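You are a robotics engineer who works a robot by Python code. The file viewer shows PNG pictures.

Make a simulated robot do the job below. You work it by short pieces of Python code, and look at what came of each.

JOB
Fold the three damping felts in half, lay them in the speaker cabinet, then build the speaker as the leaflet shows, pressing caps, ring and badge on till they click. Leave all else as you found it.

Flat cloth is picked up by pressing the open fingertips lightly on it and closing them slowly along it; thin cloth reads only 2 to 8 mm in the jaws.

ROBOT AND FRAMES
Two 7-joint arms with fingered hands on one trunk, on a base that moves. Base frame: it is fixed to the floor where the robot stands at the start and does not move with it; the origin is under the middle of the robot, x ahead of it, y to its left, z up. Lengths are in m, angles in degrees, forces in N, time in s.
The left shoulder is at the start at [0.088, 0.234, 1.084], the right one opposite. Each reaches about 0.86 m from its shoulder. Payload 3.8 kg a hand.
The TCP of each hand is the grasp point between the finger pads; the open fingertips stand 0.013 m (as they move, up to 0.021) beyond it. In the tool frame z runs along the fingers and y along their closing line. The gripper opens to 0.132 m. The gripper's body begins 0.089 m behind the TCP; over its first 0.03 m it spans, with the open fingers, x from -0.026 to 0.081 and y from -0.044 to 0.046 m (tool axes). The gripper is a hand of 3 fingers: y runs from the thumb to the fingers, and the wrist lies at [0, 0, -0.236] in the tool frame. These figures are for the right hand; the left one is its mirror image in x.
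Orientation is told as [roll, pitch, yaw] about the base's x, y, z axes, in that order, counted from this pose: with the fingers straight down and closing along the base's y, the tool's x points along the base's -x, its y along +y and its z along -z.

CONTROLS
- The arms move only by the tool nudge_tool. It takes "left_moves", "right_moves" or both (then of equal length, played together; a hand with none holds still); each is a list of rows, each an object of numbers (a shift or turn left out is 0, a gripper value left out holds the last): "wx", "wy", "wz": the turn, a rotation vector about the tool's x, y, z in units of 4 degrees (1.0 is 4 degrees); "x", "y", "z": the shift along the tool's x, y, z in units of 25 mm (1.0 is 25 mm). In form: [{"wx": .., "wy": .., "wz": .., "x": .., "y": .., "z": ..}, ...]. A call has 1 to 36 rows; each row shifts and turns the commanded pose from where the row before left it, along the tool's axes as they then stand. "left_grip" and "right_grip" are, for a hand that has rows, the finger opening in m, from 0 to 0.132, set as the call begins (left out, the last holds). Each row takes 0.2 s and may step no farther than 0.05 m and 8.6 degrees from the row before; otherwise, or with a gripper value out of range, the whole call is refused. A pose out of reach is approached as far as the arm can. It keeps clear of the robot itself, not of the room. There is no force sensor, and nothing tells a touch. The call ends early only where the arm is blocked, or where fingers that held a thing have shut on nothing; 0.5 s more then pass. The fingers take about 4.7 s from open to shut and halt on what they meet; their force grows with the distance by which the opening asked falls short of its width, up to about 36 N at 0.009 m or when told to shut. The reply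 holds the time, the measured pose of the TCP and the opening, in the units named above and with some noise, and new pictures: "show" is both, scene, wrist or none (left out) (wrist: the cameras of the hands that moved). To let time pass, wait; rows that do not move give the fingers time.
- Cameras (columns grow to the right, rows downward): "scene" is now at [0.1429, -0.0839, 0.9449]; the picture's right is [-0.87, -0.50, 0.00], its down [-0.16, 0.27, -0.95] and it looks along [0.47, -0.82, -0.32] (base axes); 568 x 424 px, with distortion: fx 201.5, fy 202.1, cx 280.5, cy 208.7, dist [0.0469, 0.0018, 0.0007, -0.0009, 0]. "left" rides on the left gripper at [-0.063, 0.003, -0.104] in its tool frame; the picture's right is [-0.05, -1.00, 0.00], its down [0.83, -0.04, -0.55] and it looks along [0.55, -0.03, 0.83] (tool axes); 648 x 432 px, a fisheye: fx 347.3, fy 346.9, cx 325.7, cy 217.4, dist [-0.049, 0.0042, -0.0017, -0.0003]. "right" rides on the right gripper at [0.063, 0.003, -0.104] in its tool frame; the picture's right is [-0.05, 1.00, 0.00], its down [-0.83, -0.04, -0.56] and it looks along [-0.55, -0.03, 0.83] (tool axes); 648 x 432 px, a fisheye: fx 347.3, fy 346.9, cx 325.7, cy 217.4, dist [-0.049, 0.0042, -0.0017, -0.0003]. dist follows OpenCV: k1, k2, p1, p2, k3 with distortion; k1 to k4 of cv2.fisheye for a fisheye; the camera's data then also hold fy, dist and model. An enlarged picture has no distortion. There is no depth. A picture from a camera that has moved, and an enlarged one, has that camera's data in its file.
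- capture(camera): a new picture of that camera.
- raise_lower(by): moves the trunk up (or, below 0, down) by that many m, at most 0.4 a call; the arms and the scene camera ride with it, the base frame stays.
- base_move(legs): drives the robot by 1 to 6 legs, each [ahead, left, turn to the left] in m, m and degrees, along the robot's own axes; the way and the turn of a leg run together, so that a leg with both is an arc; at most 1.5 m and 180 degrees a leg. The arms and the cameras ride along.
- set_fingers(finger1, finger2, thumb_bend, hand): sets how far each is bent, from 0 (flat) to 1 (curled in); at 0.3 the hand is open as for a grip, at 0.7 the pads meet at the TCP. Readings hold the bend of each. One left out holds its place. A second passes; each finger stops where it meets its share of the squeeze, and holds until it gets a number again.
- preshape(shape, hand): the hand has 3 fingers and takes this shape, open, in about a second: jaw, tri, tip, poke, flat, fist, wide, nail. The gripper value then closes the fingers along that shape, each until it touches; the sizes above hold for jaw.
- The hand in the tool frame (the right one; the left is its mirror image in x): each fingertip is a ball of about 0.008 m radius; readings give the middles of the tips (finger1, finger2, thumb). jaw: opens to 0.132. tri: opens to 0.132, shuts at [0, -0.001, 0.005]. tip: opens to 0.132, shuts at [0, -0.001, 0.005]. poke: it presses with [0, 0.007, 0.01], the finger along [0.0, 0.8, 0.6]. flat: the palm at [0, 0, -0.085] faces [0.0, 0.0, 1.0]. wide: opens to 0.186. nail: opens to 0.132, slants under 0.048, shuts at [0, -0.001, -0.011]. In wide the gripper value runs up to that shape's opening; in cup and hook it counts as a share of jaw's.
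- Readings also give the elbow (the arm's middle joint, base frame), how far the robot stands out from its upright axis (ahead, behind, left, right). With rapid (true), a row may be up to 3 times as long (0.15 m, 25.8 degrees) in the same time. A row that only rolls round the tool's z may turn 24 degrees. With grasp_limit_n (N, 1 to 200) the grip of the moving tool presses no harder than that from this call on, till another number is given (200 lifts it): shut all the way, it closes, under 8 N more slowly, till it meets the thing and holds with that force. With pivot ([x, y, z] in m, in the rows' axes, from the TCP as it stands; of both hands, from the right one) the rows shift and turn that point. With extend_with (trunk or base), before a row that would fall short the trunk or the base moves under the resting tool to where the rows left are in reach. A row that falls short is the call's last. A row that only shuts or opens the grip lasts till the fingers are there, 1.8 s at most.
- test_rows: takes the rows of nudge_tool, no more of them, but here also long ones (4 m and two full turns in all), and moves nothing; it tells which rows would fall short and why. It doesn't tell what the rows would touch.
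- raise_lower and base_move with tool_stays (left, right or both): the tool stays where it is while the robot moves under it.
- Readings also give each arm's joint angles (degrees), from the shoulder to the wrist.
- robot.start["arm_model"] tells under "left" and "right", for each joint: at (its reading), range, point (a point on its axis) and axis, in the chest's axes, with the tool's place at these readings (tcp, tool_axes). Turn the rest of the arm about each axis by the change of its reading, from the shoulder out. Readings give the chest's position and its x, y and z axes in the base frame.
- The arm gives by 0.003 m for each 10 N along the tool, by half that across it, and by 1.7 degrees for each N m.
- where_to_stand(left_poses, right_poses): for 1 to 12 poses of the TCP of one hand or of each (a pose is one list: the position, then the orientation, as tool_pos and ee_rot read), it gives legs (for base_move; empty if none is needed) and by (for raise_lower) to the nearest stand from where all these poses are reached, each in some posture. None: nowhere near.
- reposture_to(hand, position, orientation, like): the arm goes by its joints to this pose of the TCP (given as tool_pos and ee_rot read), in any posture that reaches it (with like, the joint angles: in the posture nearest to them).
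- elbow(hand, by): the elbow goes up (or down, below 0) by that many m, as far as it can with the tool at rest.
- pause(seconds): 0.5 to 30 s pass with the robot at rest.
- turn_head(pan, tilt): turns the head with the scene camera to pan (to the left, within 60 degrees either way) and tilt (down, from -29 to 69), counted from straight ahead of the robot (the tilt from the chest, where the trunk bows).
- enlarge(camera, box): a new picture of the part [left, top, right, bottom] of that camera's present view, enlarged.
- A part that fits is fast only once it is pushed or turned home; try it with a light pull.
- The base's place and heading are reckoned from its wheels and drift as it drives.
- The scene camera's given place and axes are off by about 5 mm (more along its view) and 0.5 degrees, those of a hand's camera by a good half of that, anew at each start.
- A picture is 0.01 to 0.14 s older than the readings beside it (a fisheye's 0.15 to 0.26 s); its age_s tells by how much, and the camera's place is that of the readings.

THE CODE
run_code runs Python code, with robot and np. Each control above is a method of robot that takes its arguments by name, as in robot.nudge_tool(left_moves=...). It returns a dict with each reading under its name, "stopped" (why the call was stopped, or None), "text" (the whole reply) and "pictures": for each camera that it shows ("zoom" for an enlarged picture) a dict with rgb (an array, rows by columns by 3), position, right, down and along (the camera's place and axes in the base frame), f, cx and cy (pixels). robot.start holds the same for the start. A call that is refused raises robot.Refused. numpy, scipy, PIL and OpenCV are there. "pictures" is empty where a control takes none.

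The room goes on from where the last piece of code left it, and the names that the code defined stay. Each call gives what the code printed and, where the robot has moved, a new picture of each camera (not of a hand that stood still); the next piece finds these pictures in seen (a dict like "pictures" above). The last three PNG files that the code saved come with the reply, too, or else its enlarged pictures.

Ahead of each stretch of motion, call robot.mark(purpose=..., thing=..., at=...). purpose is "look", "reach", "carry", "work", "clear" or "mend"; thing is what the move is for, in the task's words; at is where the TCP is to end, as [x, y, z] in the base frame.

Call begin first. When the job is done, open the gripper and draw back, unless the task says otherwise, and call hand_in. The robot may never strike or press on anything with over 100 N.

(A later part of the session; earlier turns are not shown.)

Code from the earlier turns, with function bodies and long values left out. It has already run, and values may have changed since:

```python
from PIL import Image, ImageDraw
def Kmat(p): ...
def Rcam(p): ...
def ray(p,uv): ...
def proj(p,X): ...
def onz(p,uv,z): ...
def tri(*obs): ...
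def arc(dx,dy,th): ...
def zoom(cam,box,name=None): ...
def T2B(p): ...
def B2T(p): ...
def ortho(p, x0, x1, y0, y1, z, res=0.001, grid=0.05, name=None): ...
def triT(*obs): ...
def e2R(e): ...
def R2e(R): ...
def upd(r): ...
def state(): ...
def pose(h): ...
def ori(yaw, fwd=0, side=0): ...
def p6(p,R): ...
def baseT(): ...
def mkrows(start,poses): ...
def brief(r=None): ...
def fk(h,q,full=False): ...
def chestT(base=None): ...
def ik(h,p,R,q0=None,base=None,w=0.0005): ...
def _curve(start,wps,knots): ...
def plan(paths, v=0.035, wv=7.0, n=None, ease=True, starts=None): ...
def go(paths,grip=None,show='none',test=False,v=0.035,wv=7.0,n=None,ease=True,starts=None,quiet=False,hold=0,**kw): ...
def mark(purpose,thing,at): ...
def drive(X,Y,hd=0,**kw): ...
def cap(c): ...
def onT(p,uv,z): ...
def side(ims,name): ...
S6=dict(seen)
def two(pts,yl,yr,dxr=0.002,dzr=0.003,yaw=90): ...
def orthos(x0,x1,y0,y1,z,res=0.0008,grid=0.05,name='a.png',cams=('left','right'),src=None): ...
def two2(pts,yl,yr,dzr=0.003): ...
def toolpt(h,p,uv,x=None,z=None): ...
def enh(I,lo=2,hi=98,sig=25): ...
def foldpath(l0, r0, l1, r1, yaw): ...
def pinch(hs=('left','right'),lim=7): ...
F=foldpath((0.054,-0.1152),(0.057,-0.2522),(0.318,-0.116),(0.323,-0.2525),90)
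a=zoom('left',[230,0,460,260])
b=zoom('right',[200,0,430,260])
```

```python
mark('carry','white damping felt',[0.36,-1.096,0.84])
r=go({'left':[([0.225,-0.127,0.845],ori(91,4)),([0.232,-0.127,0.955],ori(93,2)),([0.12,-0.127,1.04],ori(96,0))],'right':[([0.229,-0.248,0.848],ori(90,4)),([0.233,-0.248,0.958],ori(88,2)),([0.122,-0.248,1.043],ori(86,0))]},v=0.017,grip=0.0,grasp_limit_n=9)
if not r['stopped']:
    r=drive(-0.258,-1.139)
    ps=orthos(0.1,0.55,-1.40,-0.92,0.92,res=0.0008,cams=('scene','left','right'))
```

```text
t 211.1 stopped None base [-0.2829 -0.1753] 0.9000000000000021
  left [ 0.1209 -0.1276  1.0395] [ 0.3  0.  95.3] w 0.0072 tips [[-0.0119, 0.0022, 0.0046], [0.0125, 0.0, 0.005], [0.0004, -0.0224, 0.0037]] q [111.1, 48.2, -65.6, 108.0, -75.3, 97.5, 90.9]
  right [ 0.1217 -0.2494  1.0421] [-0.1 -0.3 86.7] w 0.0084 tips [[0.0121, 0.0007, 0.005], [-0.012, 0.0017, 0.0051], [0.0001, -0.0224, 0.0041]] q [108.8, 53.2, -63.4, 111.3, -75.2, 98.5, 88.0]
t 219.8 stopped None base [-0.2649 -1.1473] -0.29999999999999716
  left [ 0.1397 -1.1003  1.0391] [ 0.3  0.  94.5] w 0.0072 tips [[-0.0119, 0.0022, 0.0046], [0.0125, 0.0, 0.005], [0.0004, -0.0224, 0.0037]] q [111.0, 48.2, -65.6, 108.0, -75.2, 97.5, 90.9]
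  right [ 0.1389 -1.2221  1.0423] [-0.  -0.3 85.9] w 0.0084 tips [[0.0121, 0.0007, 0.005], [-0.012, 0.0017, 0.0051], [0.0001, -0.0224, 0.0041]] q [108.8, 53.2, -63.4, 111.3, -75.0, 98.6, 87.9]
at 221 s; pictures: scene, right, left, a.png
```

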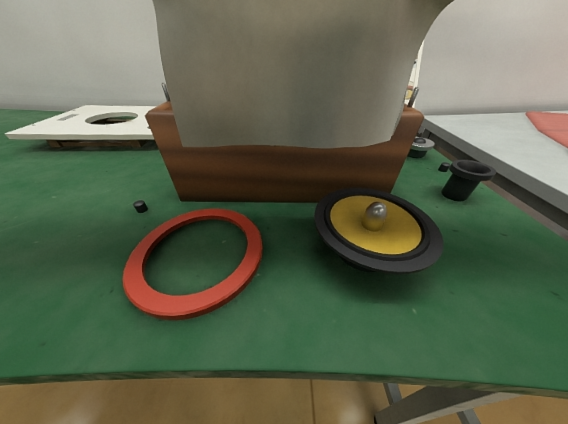

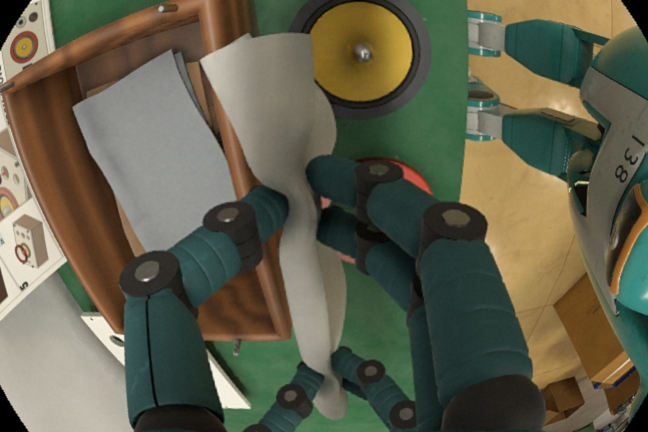

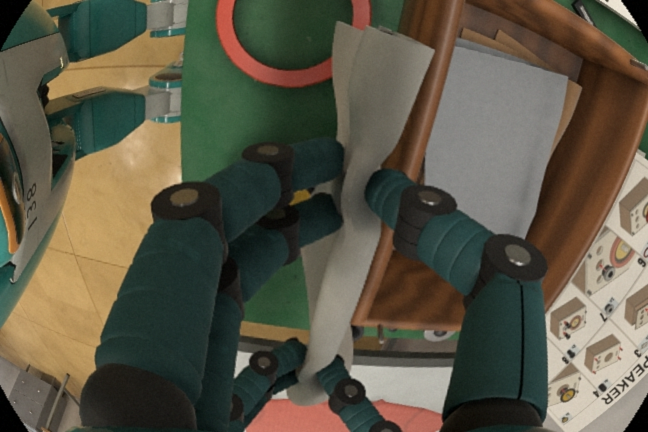

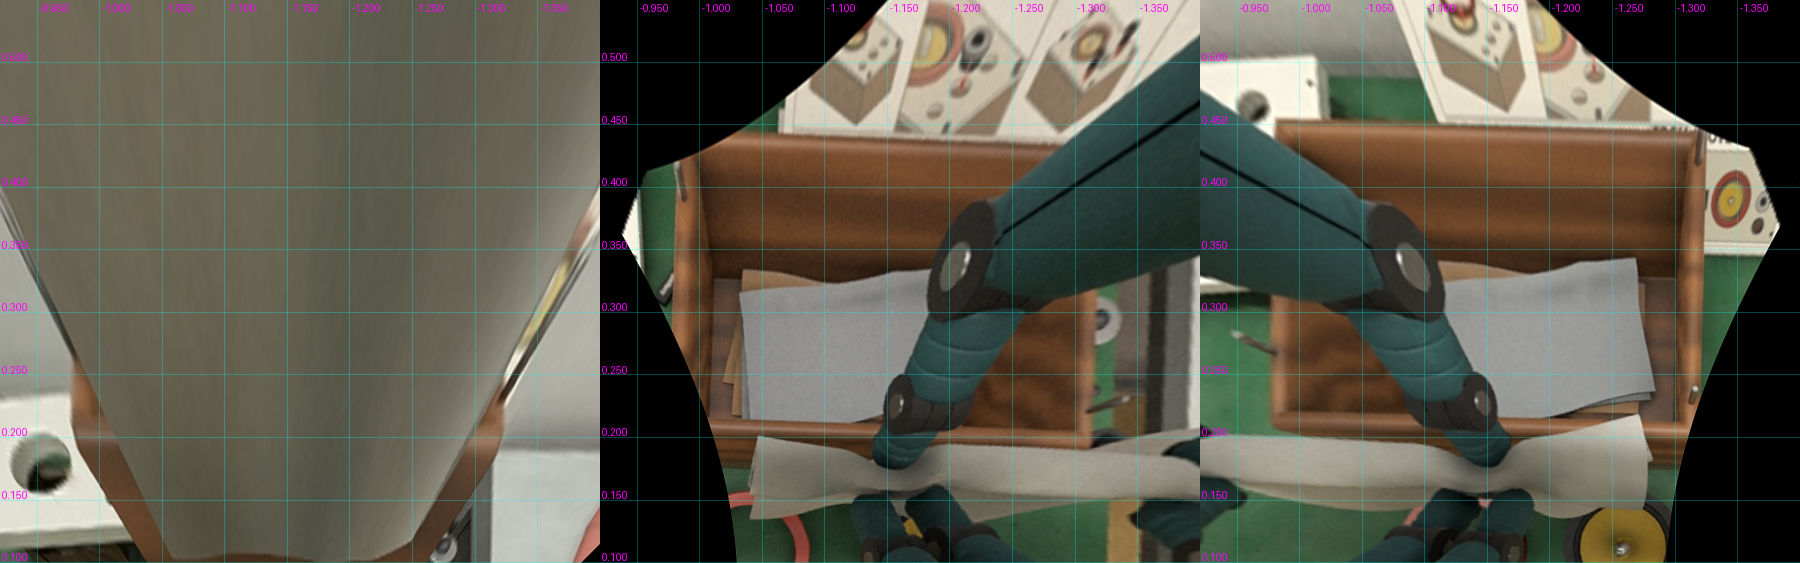

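```python
P=two2([(0.19,0.995,5,6),(0.253,0.958,12,6),(0.302,0.909,15,5),(0.334,0.869,14,3),(0.356,0.840,12,2)],-1.090,-1.212)
t=go(P,v=0.014,test=True)
if 'every row' in t['text']: r=go(P,v=0.014)
le,ri=orthos(0.15,0.5,-1.36,-0.95,0.814)
```

```text
23 rows: every row is in reach
left fingertips at the last pose, as now bent (base frame): [[0.37, -1.565, 0.836], [0.365, -1.588, 0.835], [0.389, -1.583, 0.841]]
right fingertips at the last pose, as now bent (base frame): [[0.324, -1.703, 0.838], [0.332, -1.68, 0.838], [0.349, -1.7, 0.844]]
t 226.3 stopped None base [-0.2648 -1.1472] -0.29999999999999716
  left [ 0.356  -1.0901  0.8402] [-12.    0.5  91.9] w 0.0072 tips [[-0.0119, 0.0022, 0.0046], [0.0125, 0.0, 0.005], [0.0004, -0.0224, 0.0037]] q [96.2, 32.4, -77.6, 66.5, -103.2, 74.6, 58.6]
  right [ 0.3561 -1.2115  0.8434] [-12.3  -0.4  88.2] w 0.0084 tips [[0.0118, 0.001, 0.0038], [-0.012, 0.0017, 0.0051], [0.0001, -0.0224, 0.0041]] q [95.4, 33.6, -76.1, 67.6, -104.3, 75.3, 57.5]
at 226 s; pictures: scene, right, left, a.png
```

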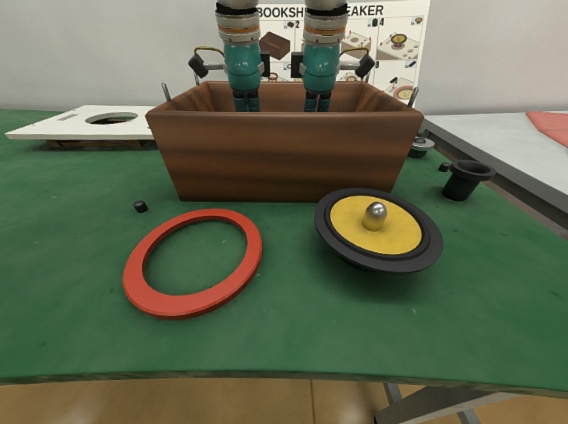

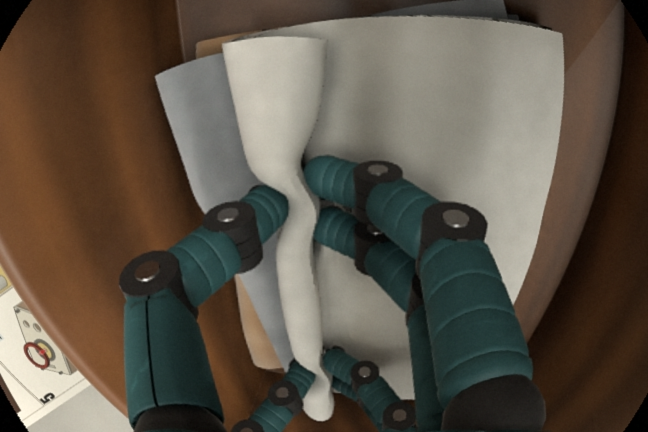

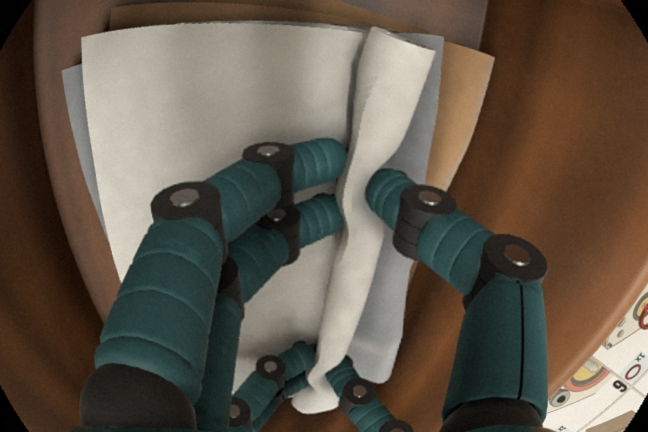

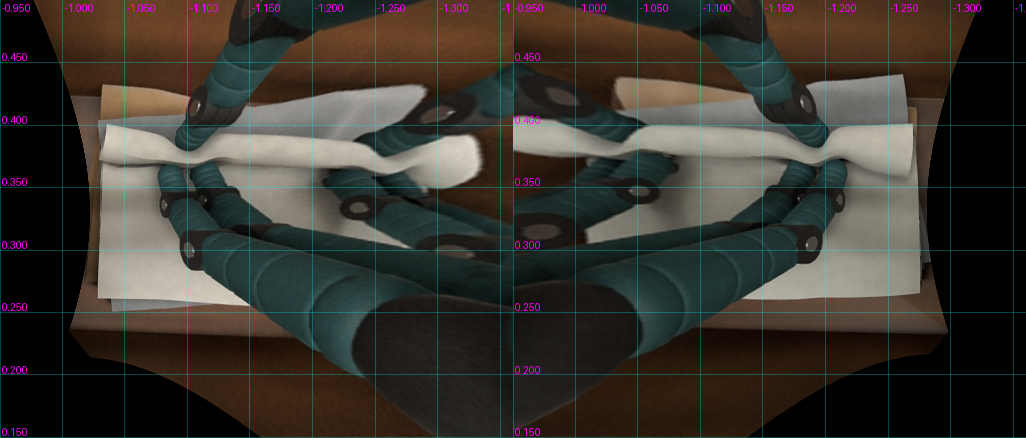

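```python
mark('clear','white damping felt',[0.30,-1.09,1.0])
P=two2([(0.376,0.834,14,1)],-1.090,-1.212)
r=go(P,n=5,grip=0.038,quiet=True)
P=two2([(0.375,0.88,14,0),(0.35,0.945,10,0),(0.31,1.0,5,0)],-1.090,-1.212)
r=go(P,v=0.028)
le,ri=orthos(0.15,0.5,-1.36,-0.95,0.818)
```

```text
t 230.2 stopped None base [-0.2649 -1.1472] -0.29999999999999716
  left [ 0.3108 -1.0895  0.9999] [-5.4  0.  90.1] w 0.0375 tips [[-0.0118, 0.0266, 0.0049], [0.0116, 0.0274, 0.0054], [-0.0004, -0.0286, 0.0037]] q [108.4, 39.0, -70.3, 73.5, -89.5, 93.6, 58.4]
  right [ 0.3098 -1.2118  1.0015] [-5.3 -0.1 90.2] w 0.0396 tips [[0.0124, 0.0271, 0.0051], [-0.0123, 0.0267, 0.0043], [0.0003, -0.028, 0.004]] q [107.4, 40.0, -68.8, 74.3, -90.1, 94.3, 57.0]
at 230 s; pictures: scene, right, left, a.png
```

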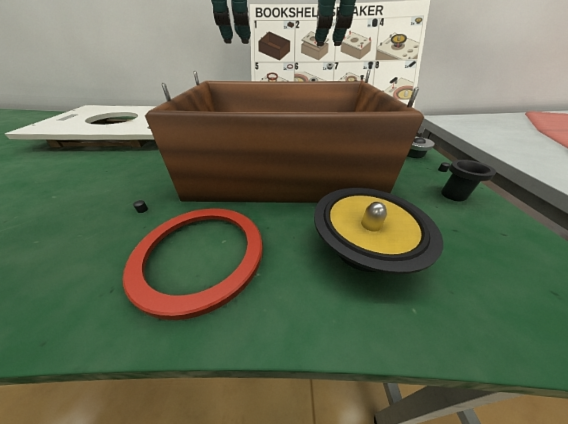

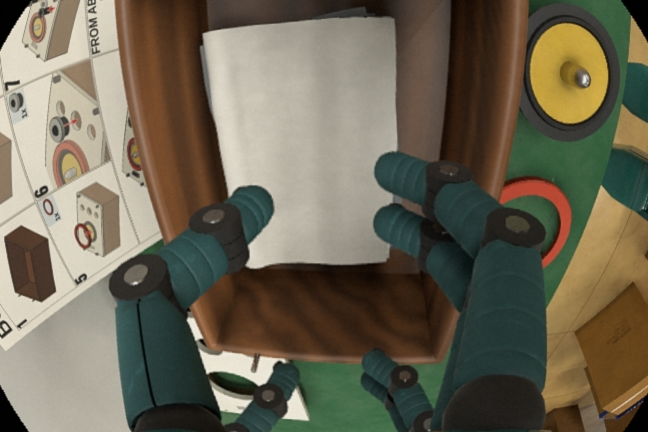

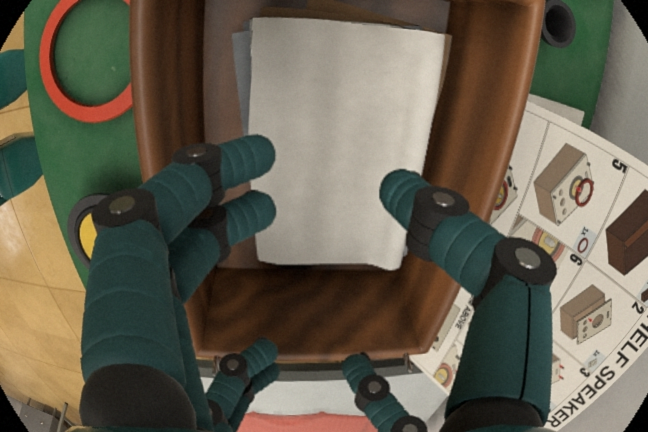

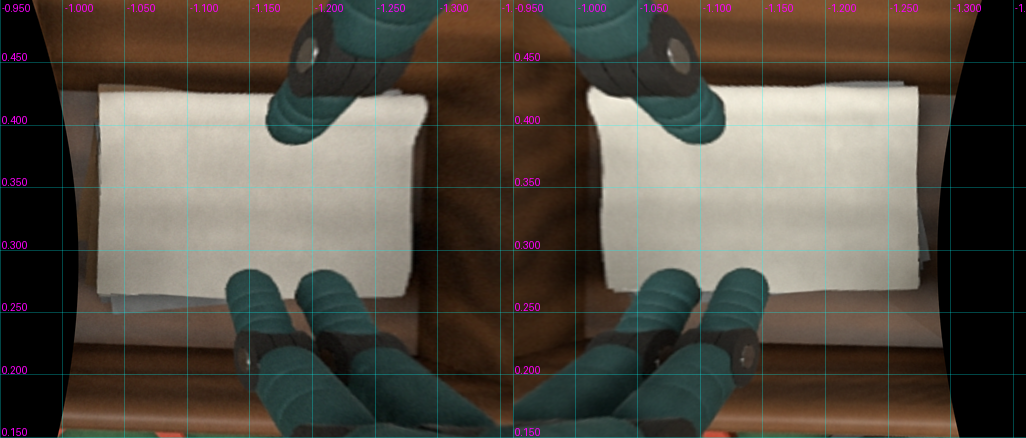

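```python
z1=zoom('scene',[140,60,220,120]);z2=zoom('scene',[350,60,430,120]);z3=zoom('scene',[0,85,160,175])
z4=zoom('right',[150,320,320,432]);z5=zoom('left',[180,330,430,410])
side([z1['rgb'],z2['rgb'],z3['rgb']],'a.png');side([z4['rgb'],z5['rgb']],'b.png');Z12=(z1,z2,z3,z4,z5)
```

```text
at 230 s; pictures: a.png, b.png
```

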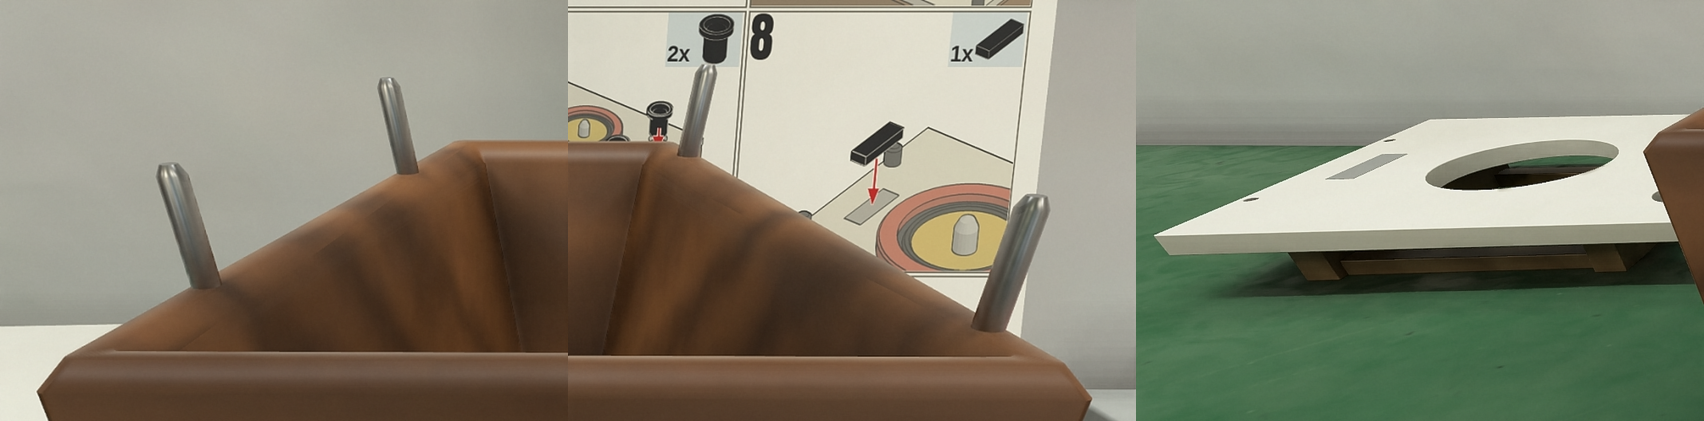

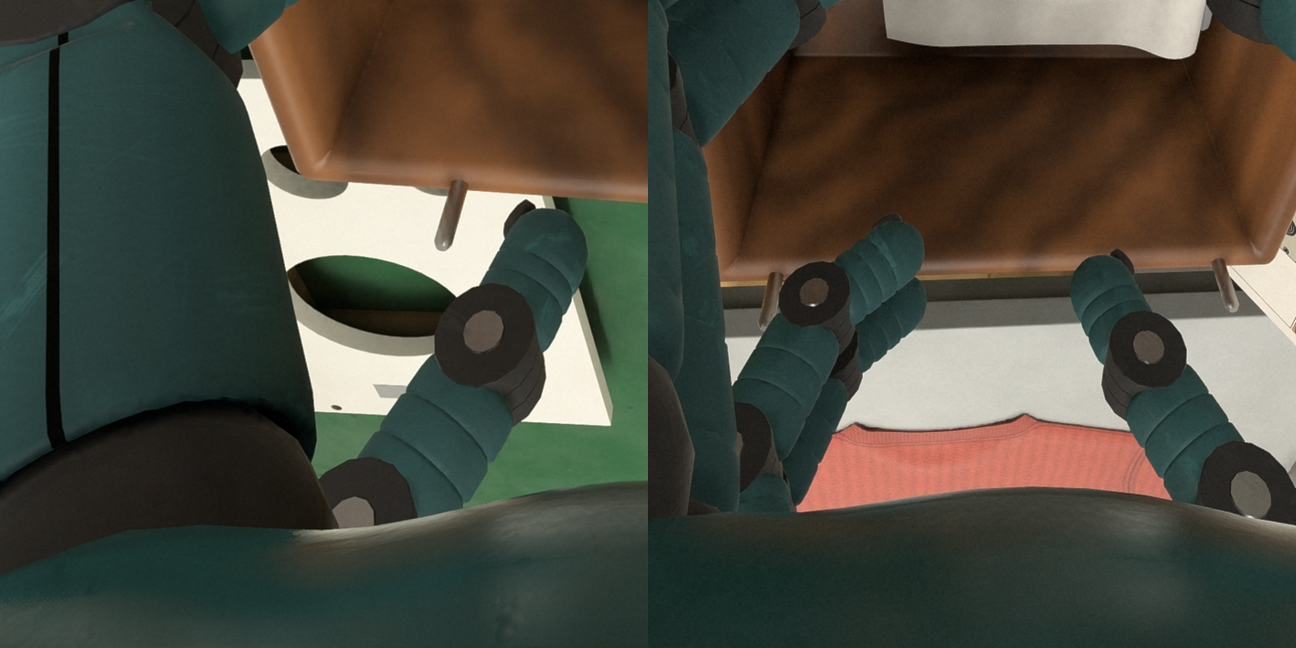

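```python
print('L far tip',triT((z1,(387,79)),(z4,(443,248))),'base',triT((z1,(406,172)),(z4,(458,184))))
print('R near tip',triT((z2,(1036-568,196)),(z5,(762-648,328))),'base',triT((z2,(991-568,329)),(z5,(776-648,276))))
print('R far tip',triT((z2,(707-568,66)),(z5,(1233-648,310))),'base',triT((z2,(689-568,155)),(z5,(1218-648,262))))
print('L near',onT(z1,(206,287),0.919),onT(z1,(406,172),0.919),onT(z2,(991-568,329),0.919),onT(z2,(689-568,155),0.919))
l6,r6=S6['left'],S6['right']
print('baffle holes',triT((l6,(501,6)),(r6,(191,220))),triT((l6,(484,195)),(r6,(130,41))))
print('corner',triT((l6,(527,9)),(r6,(167,222))),triT((l6,(497,198)),(r6,(118,42))))
print('woofer',triT((l6,(459,82)),(r6,(201,149))))
for zt in (0.817,):
    side([ortho(p,0.37,0.68,-0.98,-0.54,zt,res=0.0006,grid=0.05) for p in (l6,r6)],'a.png')
```

```text
L far tip (array([ 0.3964, -0.9836,  0.9421]), [0.0011, 0.0011]) base (array([ 0.3979, -0.9827,  0.9197]), [0.0008, 0.0008])
R near tip (array([ 0.2221, -1.3153,  0.9415]), [0.0021, 0.0021]) base (array([ 0.2231, -1.3166,  0.9192]), [0.0022, 0.0022])
R far tip (array([ 0.4126, -1.3207,  0.9416]), [0.0008, 0.0008]) base (array([ 0.4131, -1.3213,  0.9196]), [0.0012, 0.0012])
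L near [ 0.266  -0.9804  0.919 ] [ 0.3979 -0.9832  0.919 ] [ 0.2312 -1.3226  0.919 ] [ 0.4237 -1.3259  0.919 ]
baffle holes (array([ 0.5771, -0.5672,  0.8261]), [0.0028, 0.0028]) (array([ 0.6214, -0.8926,  0.8275]), [0.0031, 0.0031])
corner (array([ 0.6388, -0.5553,  0.8251]), [0.0044, 0.0044]) (array([ 0.6499, -0.8977,  0.8316]), [0.0005, 0.0005])
woofer (array([ 0.5223, -0.6998,  0.8185]), [0.0034, 0.0034])
at 230 s; pictures: a.png
```

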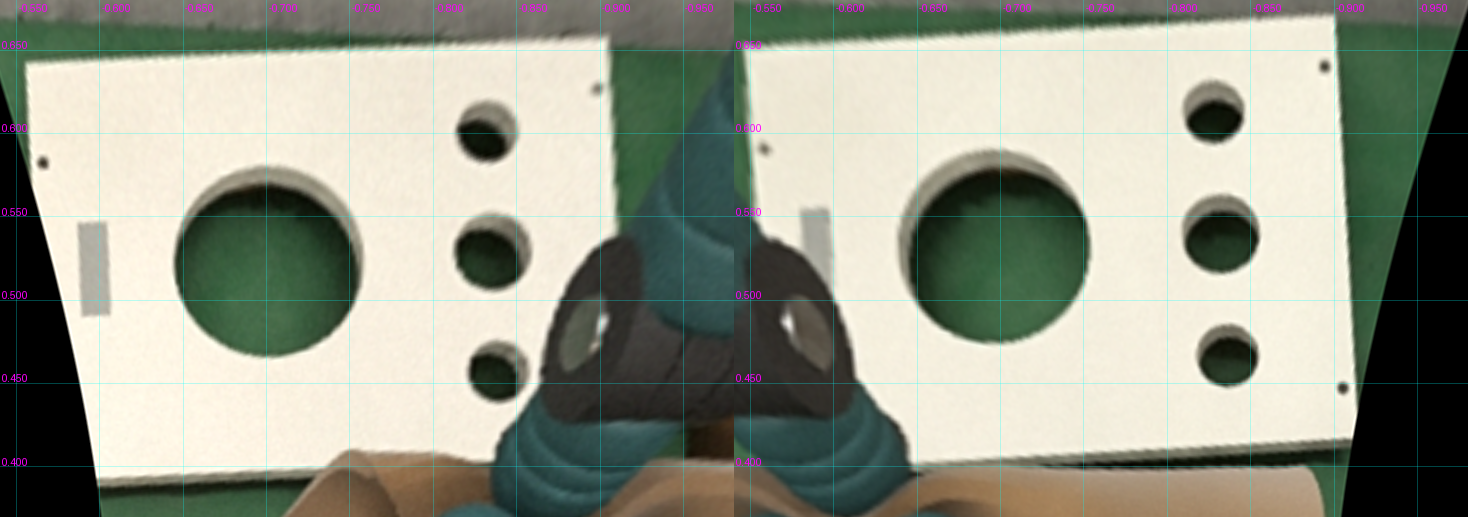

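```python
pl=p6([0.52,-0.605,0.822],ori(3,8));pr=p6([0.53,-0.882,0.822],ori(183,8))
w=robot.where_to_stand(left_poses=[pl],right_poses=[pr]);print(w['text'])
pl=p6([0.52,-0.605,0.822],ori(3,0));pr=p6([0.53,-0.882,0.822],ori(183,0))
w=robot.where_to_stand(left_poses=[pl],right_poses=[pr]);print(w['text'])
print(state()['text'])
a,b=ps[1],ps[2]
print('body',triT((a,(55,187)),(b,(568,180))),triT((a,(27,155)),(b,(618,143))))
```

```text
legs: [[0.225, 0.45, 0.0]]
by: 0.0
legs: [[0.225, 0.375, 0.0]]
by: 0.0
time: 230.2
left_tool_pos: [0.3252, -1.5612, 0.9999]
left_ee_rot: [-5.4, 0.0, 71.0]
left_gripper_width: 0.0375
left_shape: jaw
left_bend: [0.59, 0.59, 0.59]
left_fingertips: [[-0.0118, 0.0266, 0.0049], [0.0116, 0.0274, 0.0054], [-0.0004, -0.0286, 0.0037]]
left_joint angles: [108.4, 39.0, -70.3, 73.5, -89.5, 93.6, 58.4]
left_elbow: [0.213, -1.2721, 1.2]
right_tool_pos: [0.2842, -1.6765, 1.0015]
right_ee_rot: [-5.3, -0.1, 71.1]
right_gripper_width: 0.0396
right_shape: jaw
right_bend: [0.59, 0.59, 0.58]
right_fingertips: [[0.0124, 0.0271, 0.0051], [-0.0123, 0.0267, 0.0043], [0.0003, -0.028, 0.004]]
right_joint angles: [107.4, 40.0, -68.8, 74.3, -90.1, 94.3, 57.0]
right_elbow: [0.0141, -1.831, 1.197]
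left joints allow a turn about the tool's z of: [230.0, -110.0]
right joints allow a turn about the tool's z of: [110.0, -220.0]
trunk travel left (down, up): [-0.442, 0.04]
robot x, y, heading: [-0.2377, -1.4274, -19.4]
stands out: [0.64, 0.28, 0.36, 0.37]
chest position: [-0.2252, -1.4277, 1.1464]
chest axes: [[0.9023, -0.3188, -0.2903], [0.3331, 0.9429, -0.0001], [0.2737, -0.0966, 0.9569]]
head pan, tilt: [0.1, 40.0]
body (array([-0.0604, -1.1601,  0.952 ]), [0.0127, 0.0127]) (array([-0.1832, -1.1674,  0.8866]), [0.0054, 0.0054])
at 230 s; pictures: scene
```

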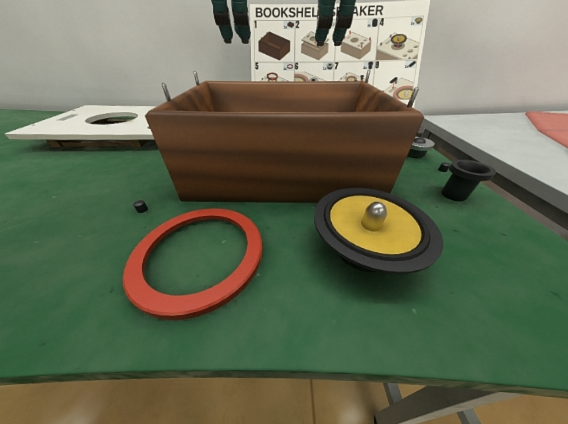

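```python
zl=zoom('left',[0,40,160,300]);zr=zoom('right',[488,40,648,300]);side([zl['rgb'],zr['rgb']],'a.png')
side([Image.fromarray(a['rgb'][:,:220]).resize((440,864),Image.LANCZOS),Image.fromarray(b['rgb'][:,428:]).resize((440,864),Image.LANCZOS)],'b.png')
print(B2T(state()['chest position']),B2T(cap('scene')['position']))
```

```text
[-0.253  -1.1434  1.1464] [-0.074  -1.1445  0.9949]
at 230 s; pictures: a.png, b.png
```

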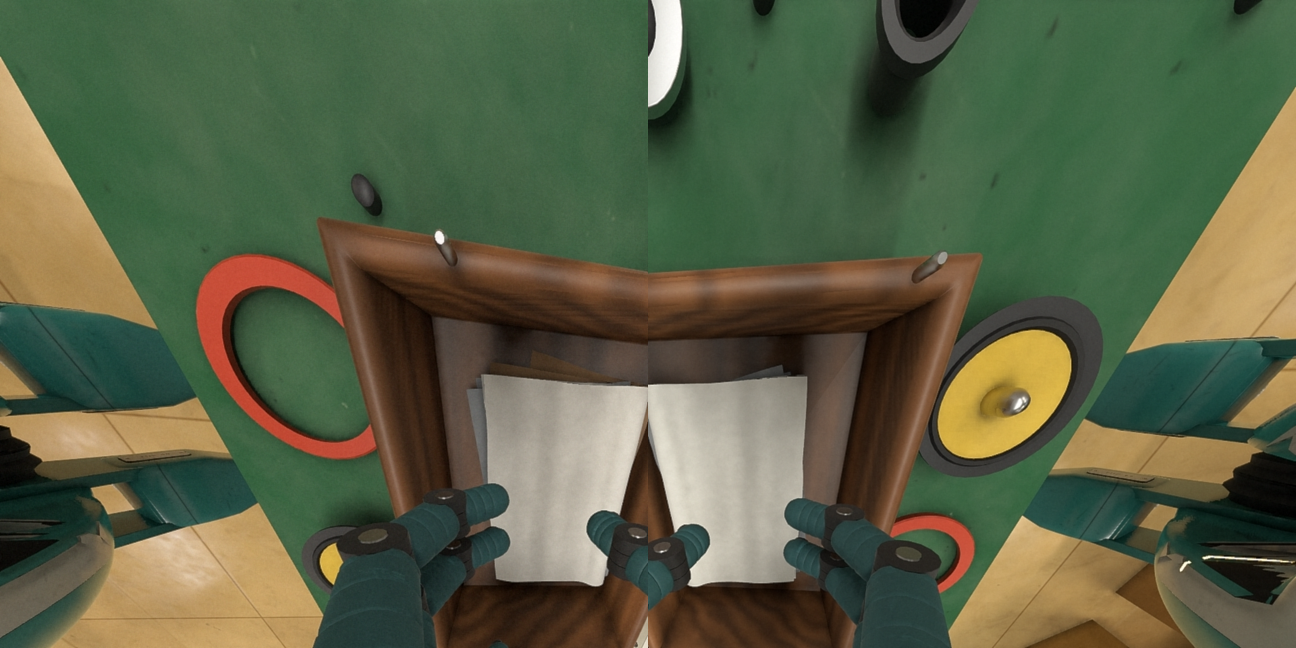

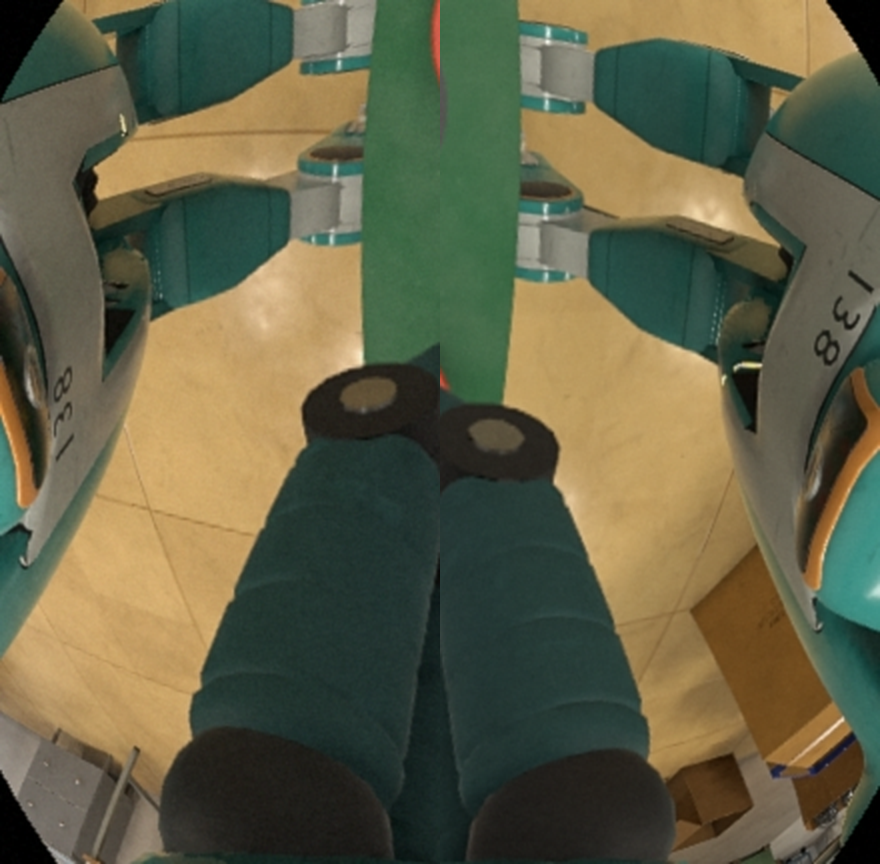

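```python
print('138',triT((a,(32.5,205)),(b,(630.5,155))))
print('knee',triT((a,(146,17)),(b,(503,128))),triT((a,(145,106)),(b,(505,37))))
print('thigh top',triT((a,(76,27)),(b,(567,158))),triT((a,(82,128)),(b,(580,60))))
print('torso low corner',triT((a,(40,95)),(b,(610,125))))
for bx in (-0.20,-0.17,-0.14):
  for tilt in (0,10):
    out=[]
    for h,p,y0 in (('left',[0.52,-0.605,0.822],3),('right',[0.53,-0.882,0.822],183)):
        q=None
        for k in (0.33,0.66,1): q,e=ik(h,p,ori(90+(y0-90)*k,tilt),q,base=(bx,-0.745))
        out.append((q,e))
    print(bx,tilt,out)
```

```text
138 (array([-0.122 , -1.1873,  0.9516]), [0.0002, 0.0002])
knee (array([-0.2162, -1.0418,  0.5161]), [0.0023, 0.0023]) (array([-0.2278, -1.2368,  0.4947]), [0.0036, 0.0036])
thigh top (array([-0.2865, -1.0389,  0.6623]), [0.0016, 0.0016]) (array([-0.2897, -1.227 ,  0.6605]), [0.0041, 0.0041])
torso low corner (array([-0.3123, -1.1369,  0.7397]), [0.0019, 0.0019])
-0.2 0 [(array([ 99.,  17., -89.,  11., -77.,  68., -73.]), 0.2143), (array([ 99.,  17., -89.,  11., -77.,  65., -79.]), 0.2638)]
-0.2 10 [(array([ 99.,  16., -90.,  11., -79.,  66., -71.]), 0.0574), (array([ 99.,  16., -90.,  11., -79.,  64., -78.]), 0.1072)]
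-0.17 0 [(array([100.,  17., -90.,  11., -76.,  74., -72.]), 0.0957), (array([100.,  16., -90.,  11., -76.,  72., -79.]), 0.1435)]
-0.17 10 [(array([ 96.,  28., -77.,  36., -95.,  71., -57.]), 0.0), (array([ 97.,  21., -74.,  23., -96.,  72., -71.]), 0.0)]
-0.14 0 [(array([ 97.,  23., -74.,  26., -92.,  81., -64.]), 0.0), (array([100.,  16., -88.,  11., -77.,  78., -79.]), 0.0266)]
-0.14 10 [(array([ 94.,  36., -79.,  54., -97.,  71., -46.]), 0.0), (array([ 95.,  33., -78.,  48., -97.,  71., -57.]), 0.0)]
at 230 s; pictures: none, as the robot has not moved
```

```python
mark('reach','baffle',[0.52,-0.60,0.822])
r=drive(-0.135,-0.74)
S13={c:cap(c) for c in ('scene','left','right')}
orthos(0.37,0.68,-0.98,-0.52,0.823,res=0.0008,cams=('scene','left','right'),src=S13);
```

```text
t 234.6 stopped None base [-0.134  -0.7464] -0.09999999999999787
  left [ 0.4445 -0.6898  0.9995] [-5.3  0.  90.4] w 0.0375 tips [[-0.0118, 0.0266, 0.0049], [0.0116, 0.0274, 0.0054], [-0.0004, -0.0286, 0.0037]] q [108.4, 39.0, -70.3, 73.4, -89.5, 93.5, 58.3]
  right [ 0.4439 -0.8122  1.0012] [-5.3 -0.1 90.5] w 0.0396 tips [[0.0124, 0.0271, 0.0051], [-0.0123, 0.0267, 0.0043], [0.0003, -0.028, 0.004]] q [107.4, 40.0, -68.9, 74.3, -90.0, 94.3, 56.9]
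at 235 s; pictures: scene, right, left, a.png
```

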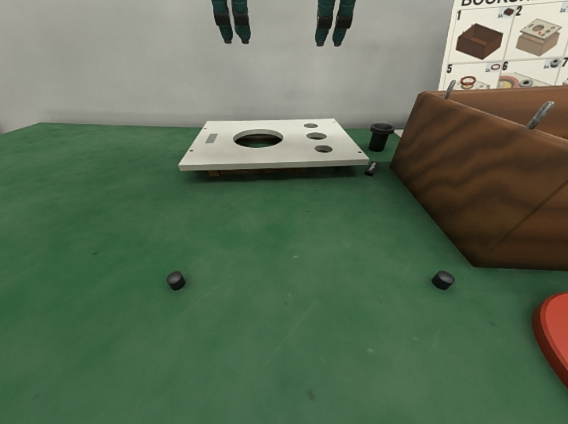

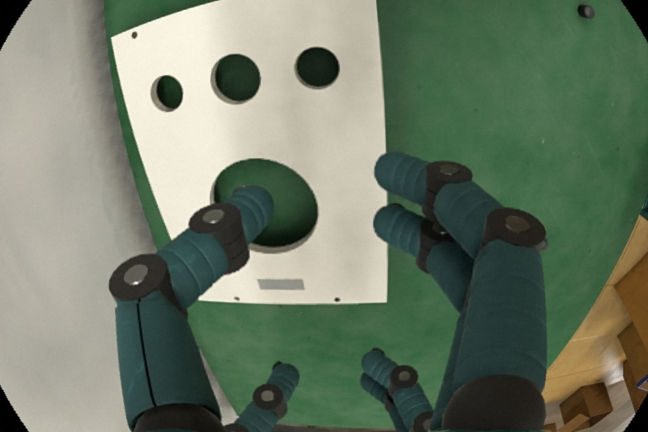

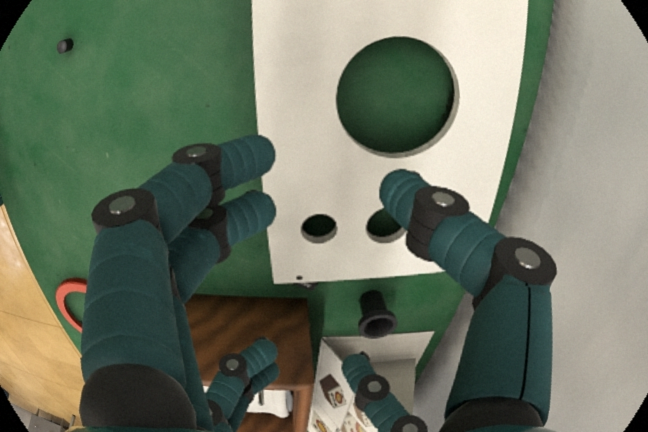

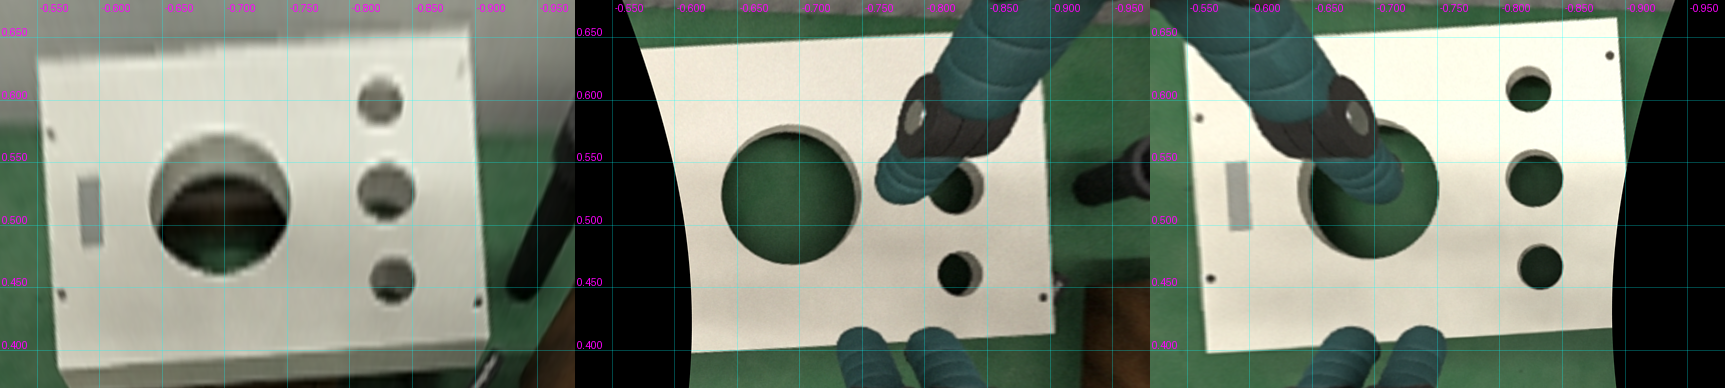

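```python
P={'left':[([0.49,-0.62,0.96],ori(45,5)),([0.517,-0.597,0.875],ori(3,5))],'right':[([0.50,-0.86,0.96],ori(138,5)),([0.537,-0.874,0.875],ori(183,5))]}
allp={h:P[h]+[([P[h][-1][0][0],P[h][-1][0][1],0.818],P[h][-1][1])] for h in P}
t=go(allp,test=True)
if 'every row' in t['text']:
    r=go(P,grip={'left':0.105,'right':0.062})
```

```text
17 rows: every row is in reach
left fingertips at the last pose, as now bent (base frame): [[0.7, -1.141, 0.814], [0.677, -1.134, 0.812], [0.674, -1.19, 0.814]]
right fingertips at the last pose, as now bent (base frame): [[0.614, -1.461, 0.814], [0.591, -1.454, 0.812], [0.617, -1.405, 0.814]]
t 238.2 stopped None base [-0.134  -0.7464] -0.09999999999999787
  left [ 0.5167 -0.597   0.8751] [-0.2 -4.8  3.2] w 0.1035 tips [[-0.0126, 0.0598, 0.0056], [0.0116, 0.0607, 0.0043], [-0.0009, -0.0612, 0.0041]] q [97.4, 37.7, -74.1, 54.0, -94.0, 81.7, -49.7]
  right [ 0.5371 -0.8745  0.8749] [   0.3    4.9 -177.2] w 0.0618 tips [[0.0119, 0.0387, 0.0048], [-0.0117, 0.0394, 0.0047], [-0.0001, -0.0399, 0.0041]] q [99.5, 29.2, -73.6, 39.8, -94.2, 81.7, -61.4]
at 238 s; pictures: scene, right, left
```

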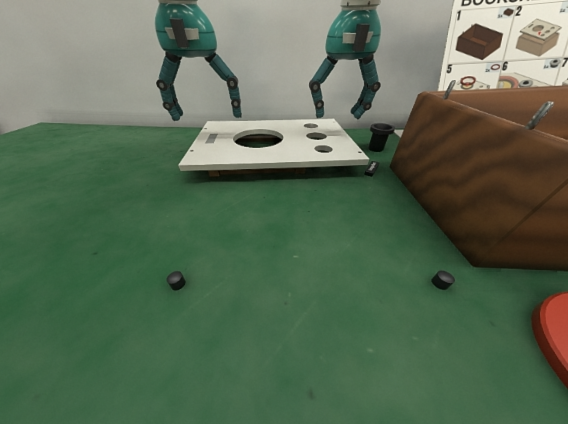

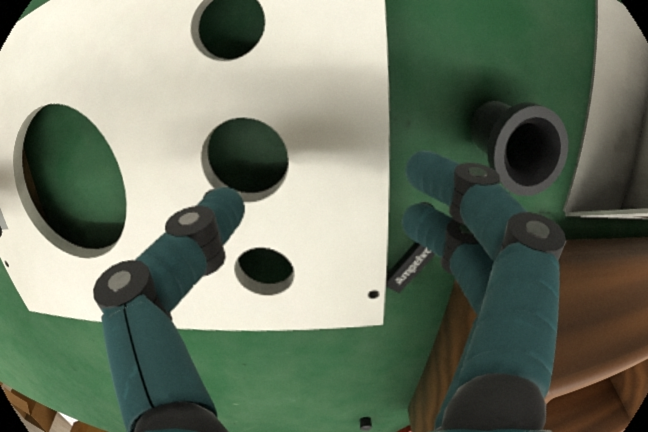

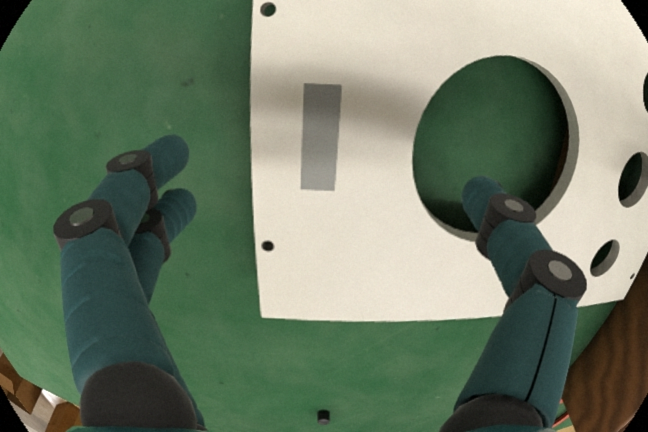

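```python
S14=dict(seen);le,ri=S14['left'],S14['right'];l0,r0=S13['left'],S13['right']
print('NR hole',triT((ri,(373.5,294)),(l0,(299,277.5))),triT((ri,(373.5,294)),(le,(632,276))))
print('NL hole',triT((le,(268,246)),(r0,(337,299))),'FL',triT((le,(268,9)),(r0,(237,298))))
print('near port R-R',triT((ri,(264.5,271)),(r0,(317,68))),'tweeter R-R',triT((ri,(245,159.5)),(r0,(236,78.5))))
print('near port L-L',triT((le,(604,258)),(l0,(319,228))))
print('NR corner',triT((ri,(383,325)),(l0,(273,283))),'NL corner',triT((le,(261,318)),(r0,(387,302))))
orthos(0.39,0.66,-1.02,-0.52,0.821,res=0.0006,grid=0.025,src=S14);
```

```text
NR hole (array([ 0.442 , -0.905 ,  0.8142]), [0.0017, 0.0017]) (array([ 0.4438, -0.9055,  0.8178]), [0.0003, 0.0003])
NL hole (array([ 0.458 , -0.5695,  0.8225]), [0.0013, 0.0013]) FL (array([ 0.5839, -0.5636,  0.8264]), [0.0009, 0.0009])
near port R-R (array([ 0.4661, -0.8352,  0.823 ]), [0.0036, 0.0036]) tweeter R-R (array([ 0.5356, -0.8312,  0.8231]), [0.0038, 0.0038])
near port L-L (array([ 0.4633, -0.8323,  0.8178]), [0.0018, 0.0018])
NR corner (array([ 0.4116, -0.9143,  0.8139]), [0.0019, 0.0019]) NL corner (array([ 0.3976, -0.565 ,  0.8216]), [0.0013, 0.0013])
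at 238 s; pictures: a.png
```

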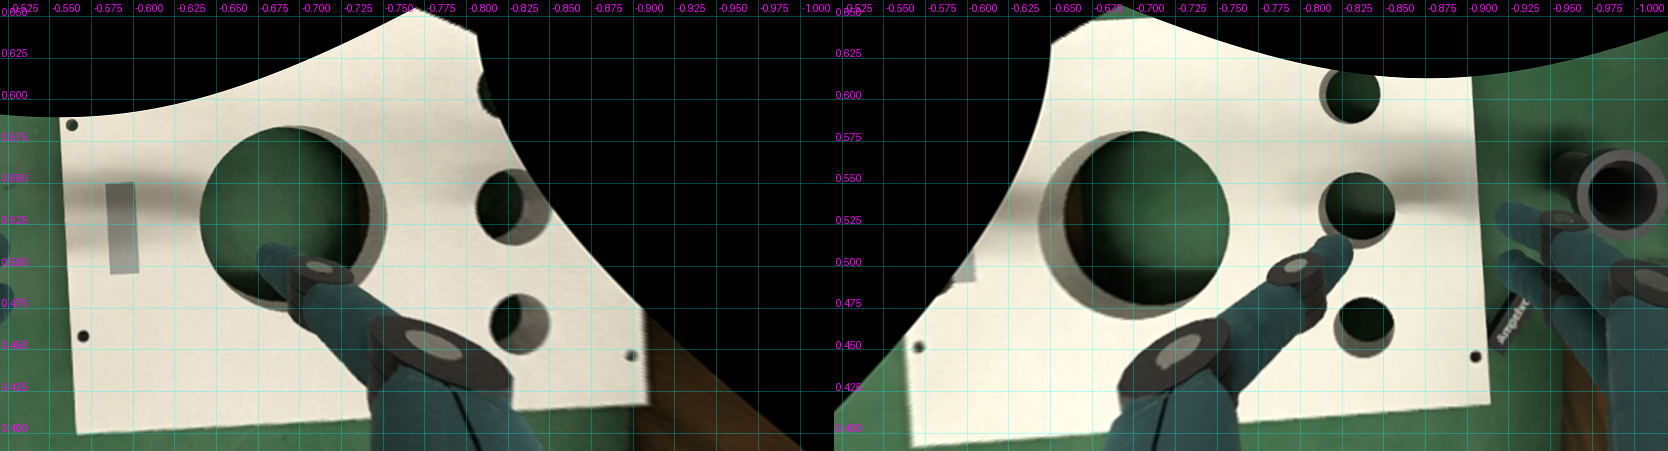

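```python
P={'left':[([0.522,-0.600,0.845],ori(3,4)),([0.522,-0.600,0.8205],ori(3,3))],'right':[([0.535,-0.881,0.845],ori(183,4)),([0.535,-0.881,0.8225],ori(183,3))]}
t=go(P,test=True,v=0.015)
if 'every row' in t['text']:
    r=go(P,v=0.015,grip={'left':0.098,'right':0.062})
    a=zoom('scene',[160,100,260,175]);b=zoom('scene',[290,100,390,175]);side([a['rgb'],b['rgb']],'a.png')
```

```text
6 rows: every row is in reach
left fingertips at the last pose, as now bent (base frame): [[0.714, -1.114, 0.816], [0.691, -1.107, 0.815], [0.668, -1.227, 0.817]]
right fingertips at the last pose, as now bent (base frame): [[0.606, -1.478, 0.818], [0.583, -1.471, 0.817], [0.616, -1.399, 0.819]]
t 239.8 stopped None base [-0.134  -0.7464] -0.09999999999999787
  left [ 0.5225 -0.6003  0.8205] [-0.1 -3.3  2.7] w 0.0972 tips [[-0.0124, 0.0563, 0.0041], [0.0117, 0.0566, 0.0048], [0.0001, -0.0581, 0.0044]] q [94.2, 31.3, -75.1, 43.5, -94.4, 78.0, -55.2]
  right [ 0.5347 -0.8801  0.8222] [   0.     2.9 -176.6] w 0.0618 tips [[0.0119, 0.0387, 0.0048], [-0.0117, 0.0394, 0.0047], [-0.0001, -0.0399, 0.0041]] q [96.2, 24.1, -74.1, 30.2, -93.9, 78.7, -67.6]
at 240 s; pictures: scene, right, left, a.png
```

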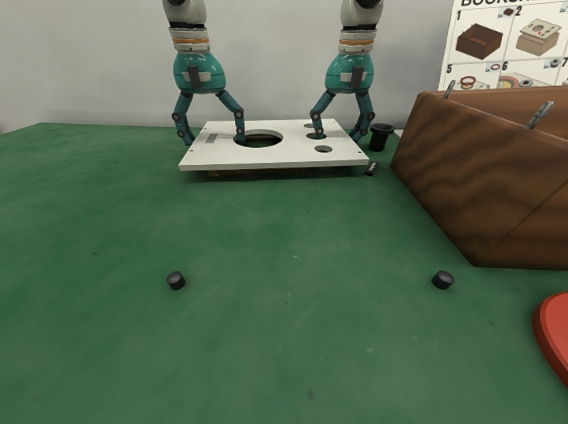

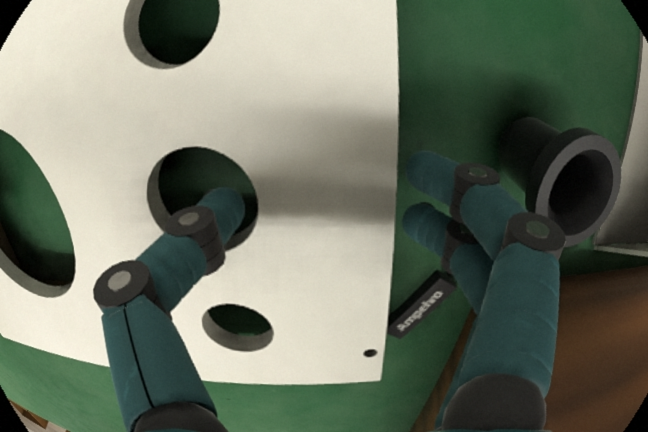

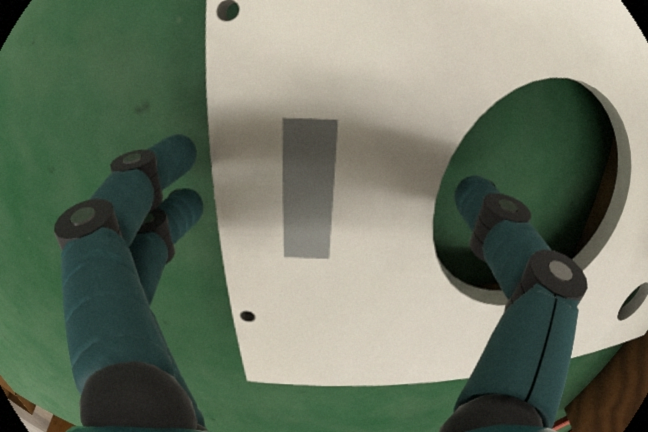

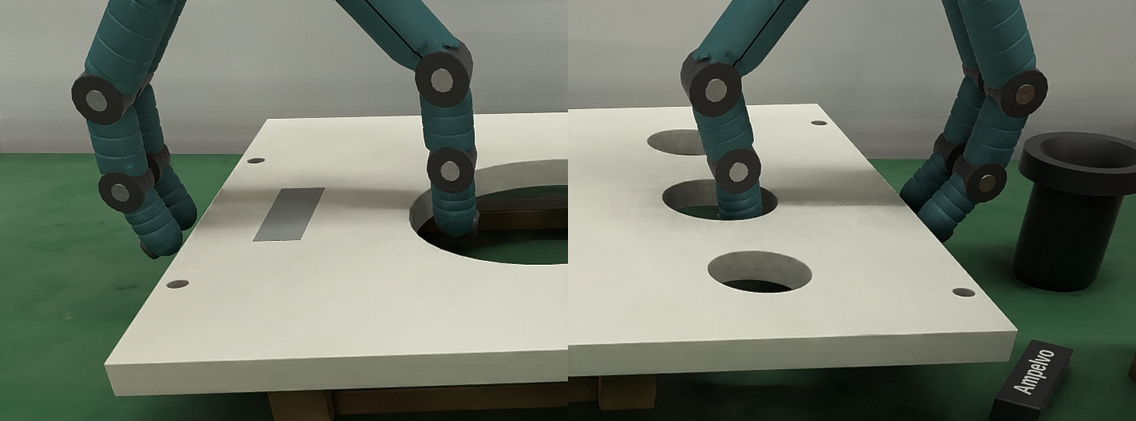

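```python
r=upd(robot.nudge_tool(left_moves=[dict(z=0)],right_moves=[dict(z=0)],left_grip=0.0,right_grip=0.0,grasp_limit_n=20));brief()
a=zoom('scene',[160,100,260,175]);b=zoom('scene',[290,100,390,175]);side([a['rgb'],b['rgb']],'a.png')
```

```text
t 241.7 stopped None base [-0.134  -0.7464] -0.09999999999999787
  left [ 0.5225 -0.6     0.8202] [-0.1 -3.4  2.7] w 0.0771 tips [[-0.0115, 0.0482, 0.0045], [0.0118, 0.0475, 0.0053], [0.0002, -0.0463, 0.0042]] q [94.2, 31.4, -75.1, 43.6, -94.5, 78.0, -55.2]
  right [ 0.5348 -0.8803  0.8224] [   0.1    2.9 -176.7] w 0.0465 tips [[0.0116, 0.032, 0.0041], [-0.0117, 0.0319, 0.0044], [0.0006, -0.0305, 0.0036]] q [96.2, 24.2, -74.2, 30.2, -93.9, 78.7, -67.5]
at 242 s; pictures: scene, right, left, a.png
```

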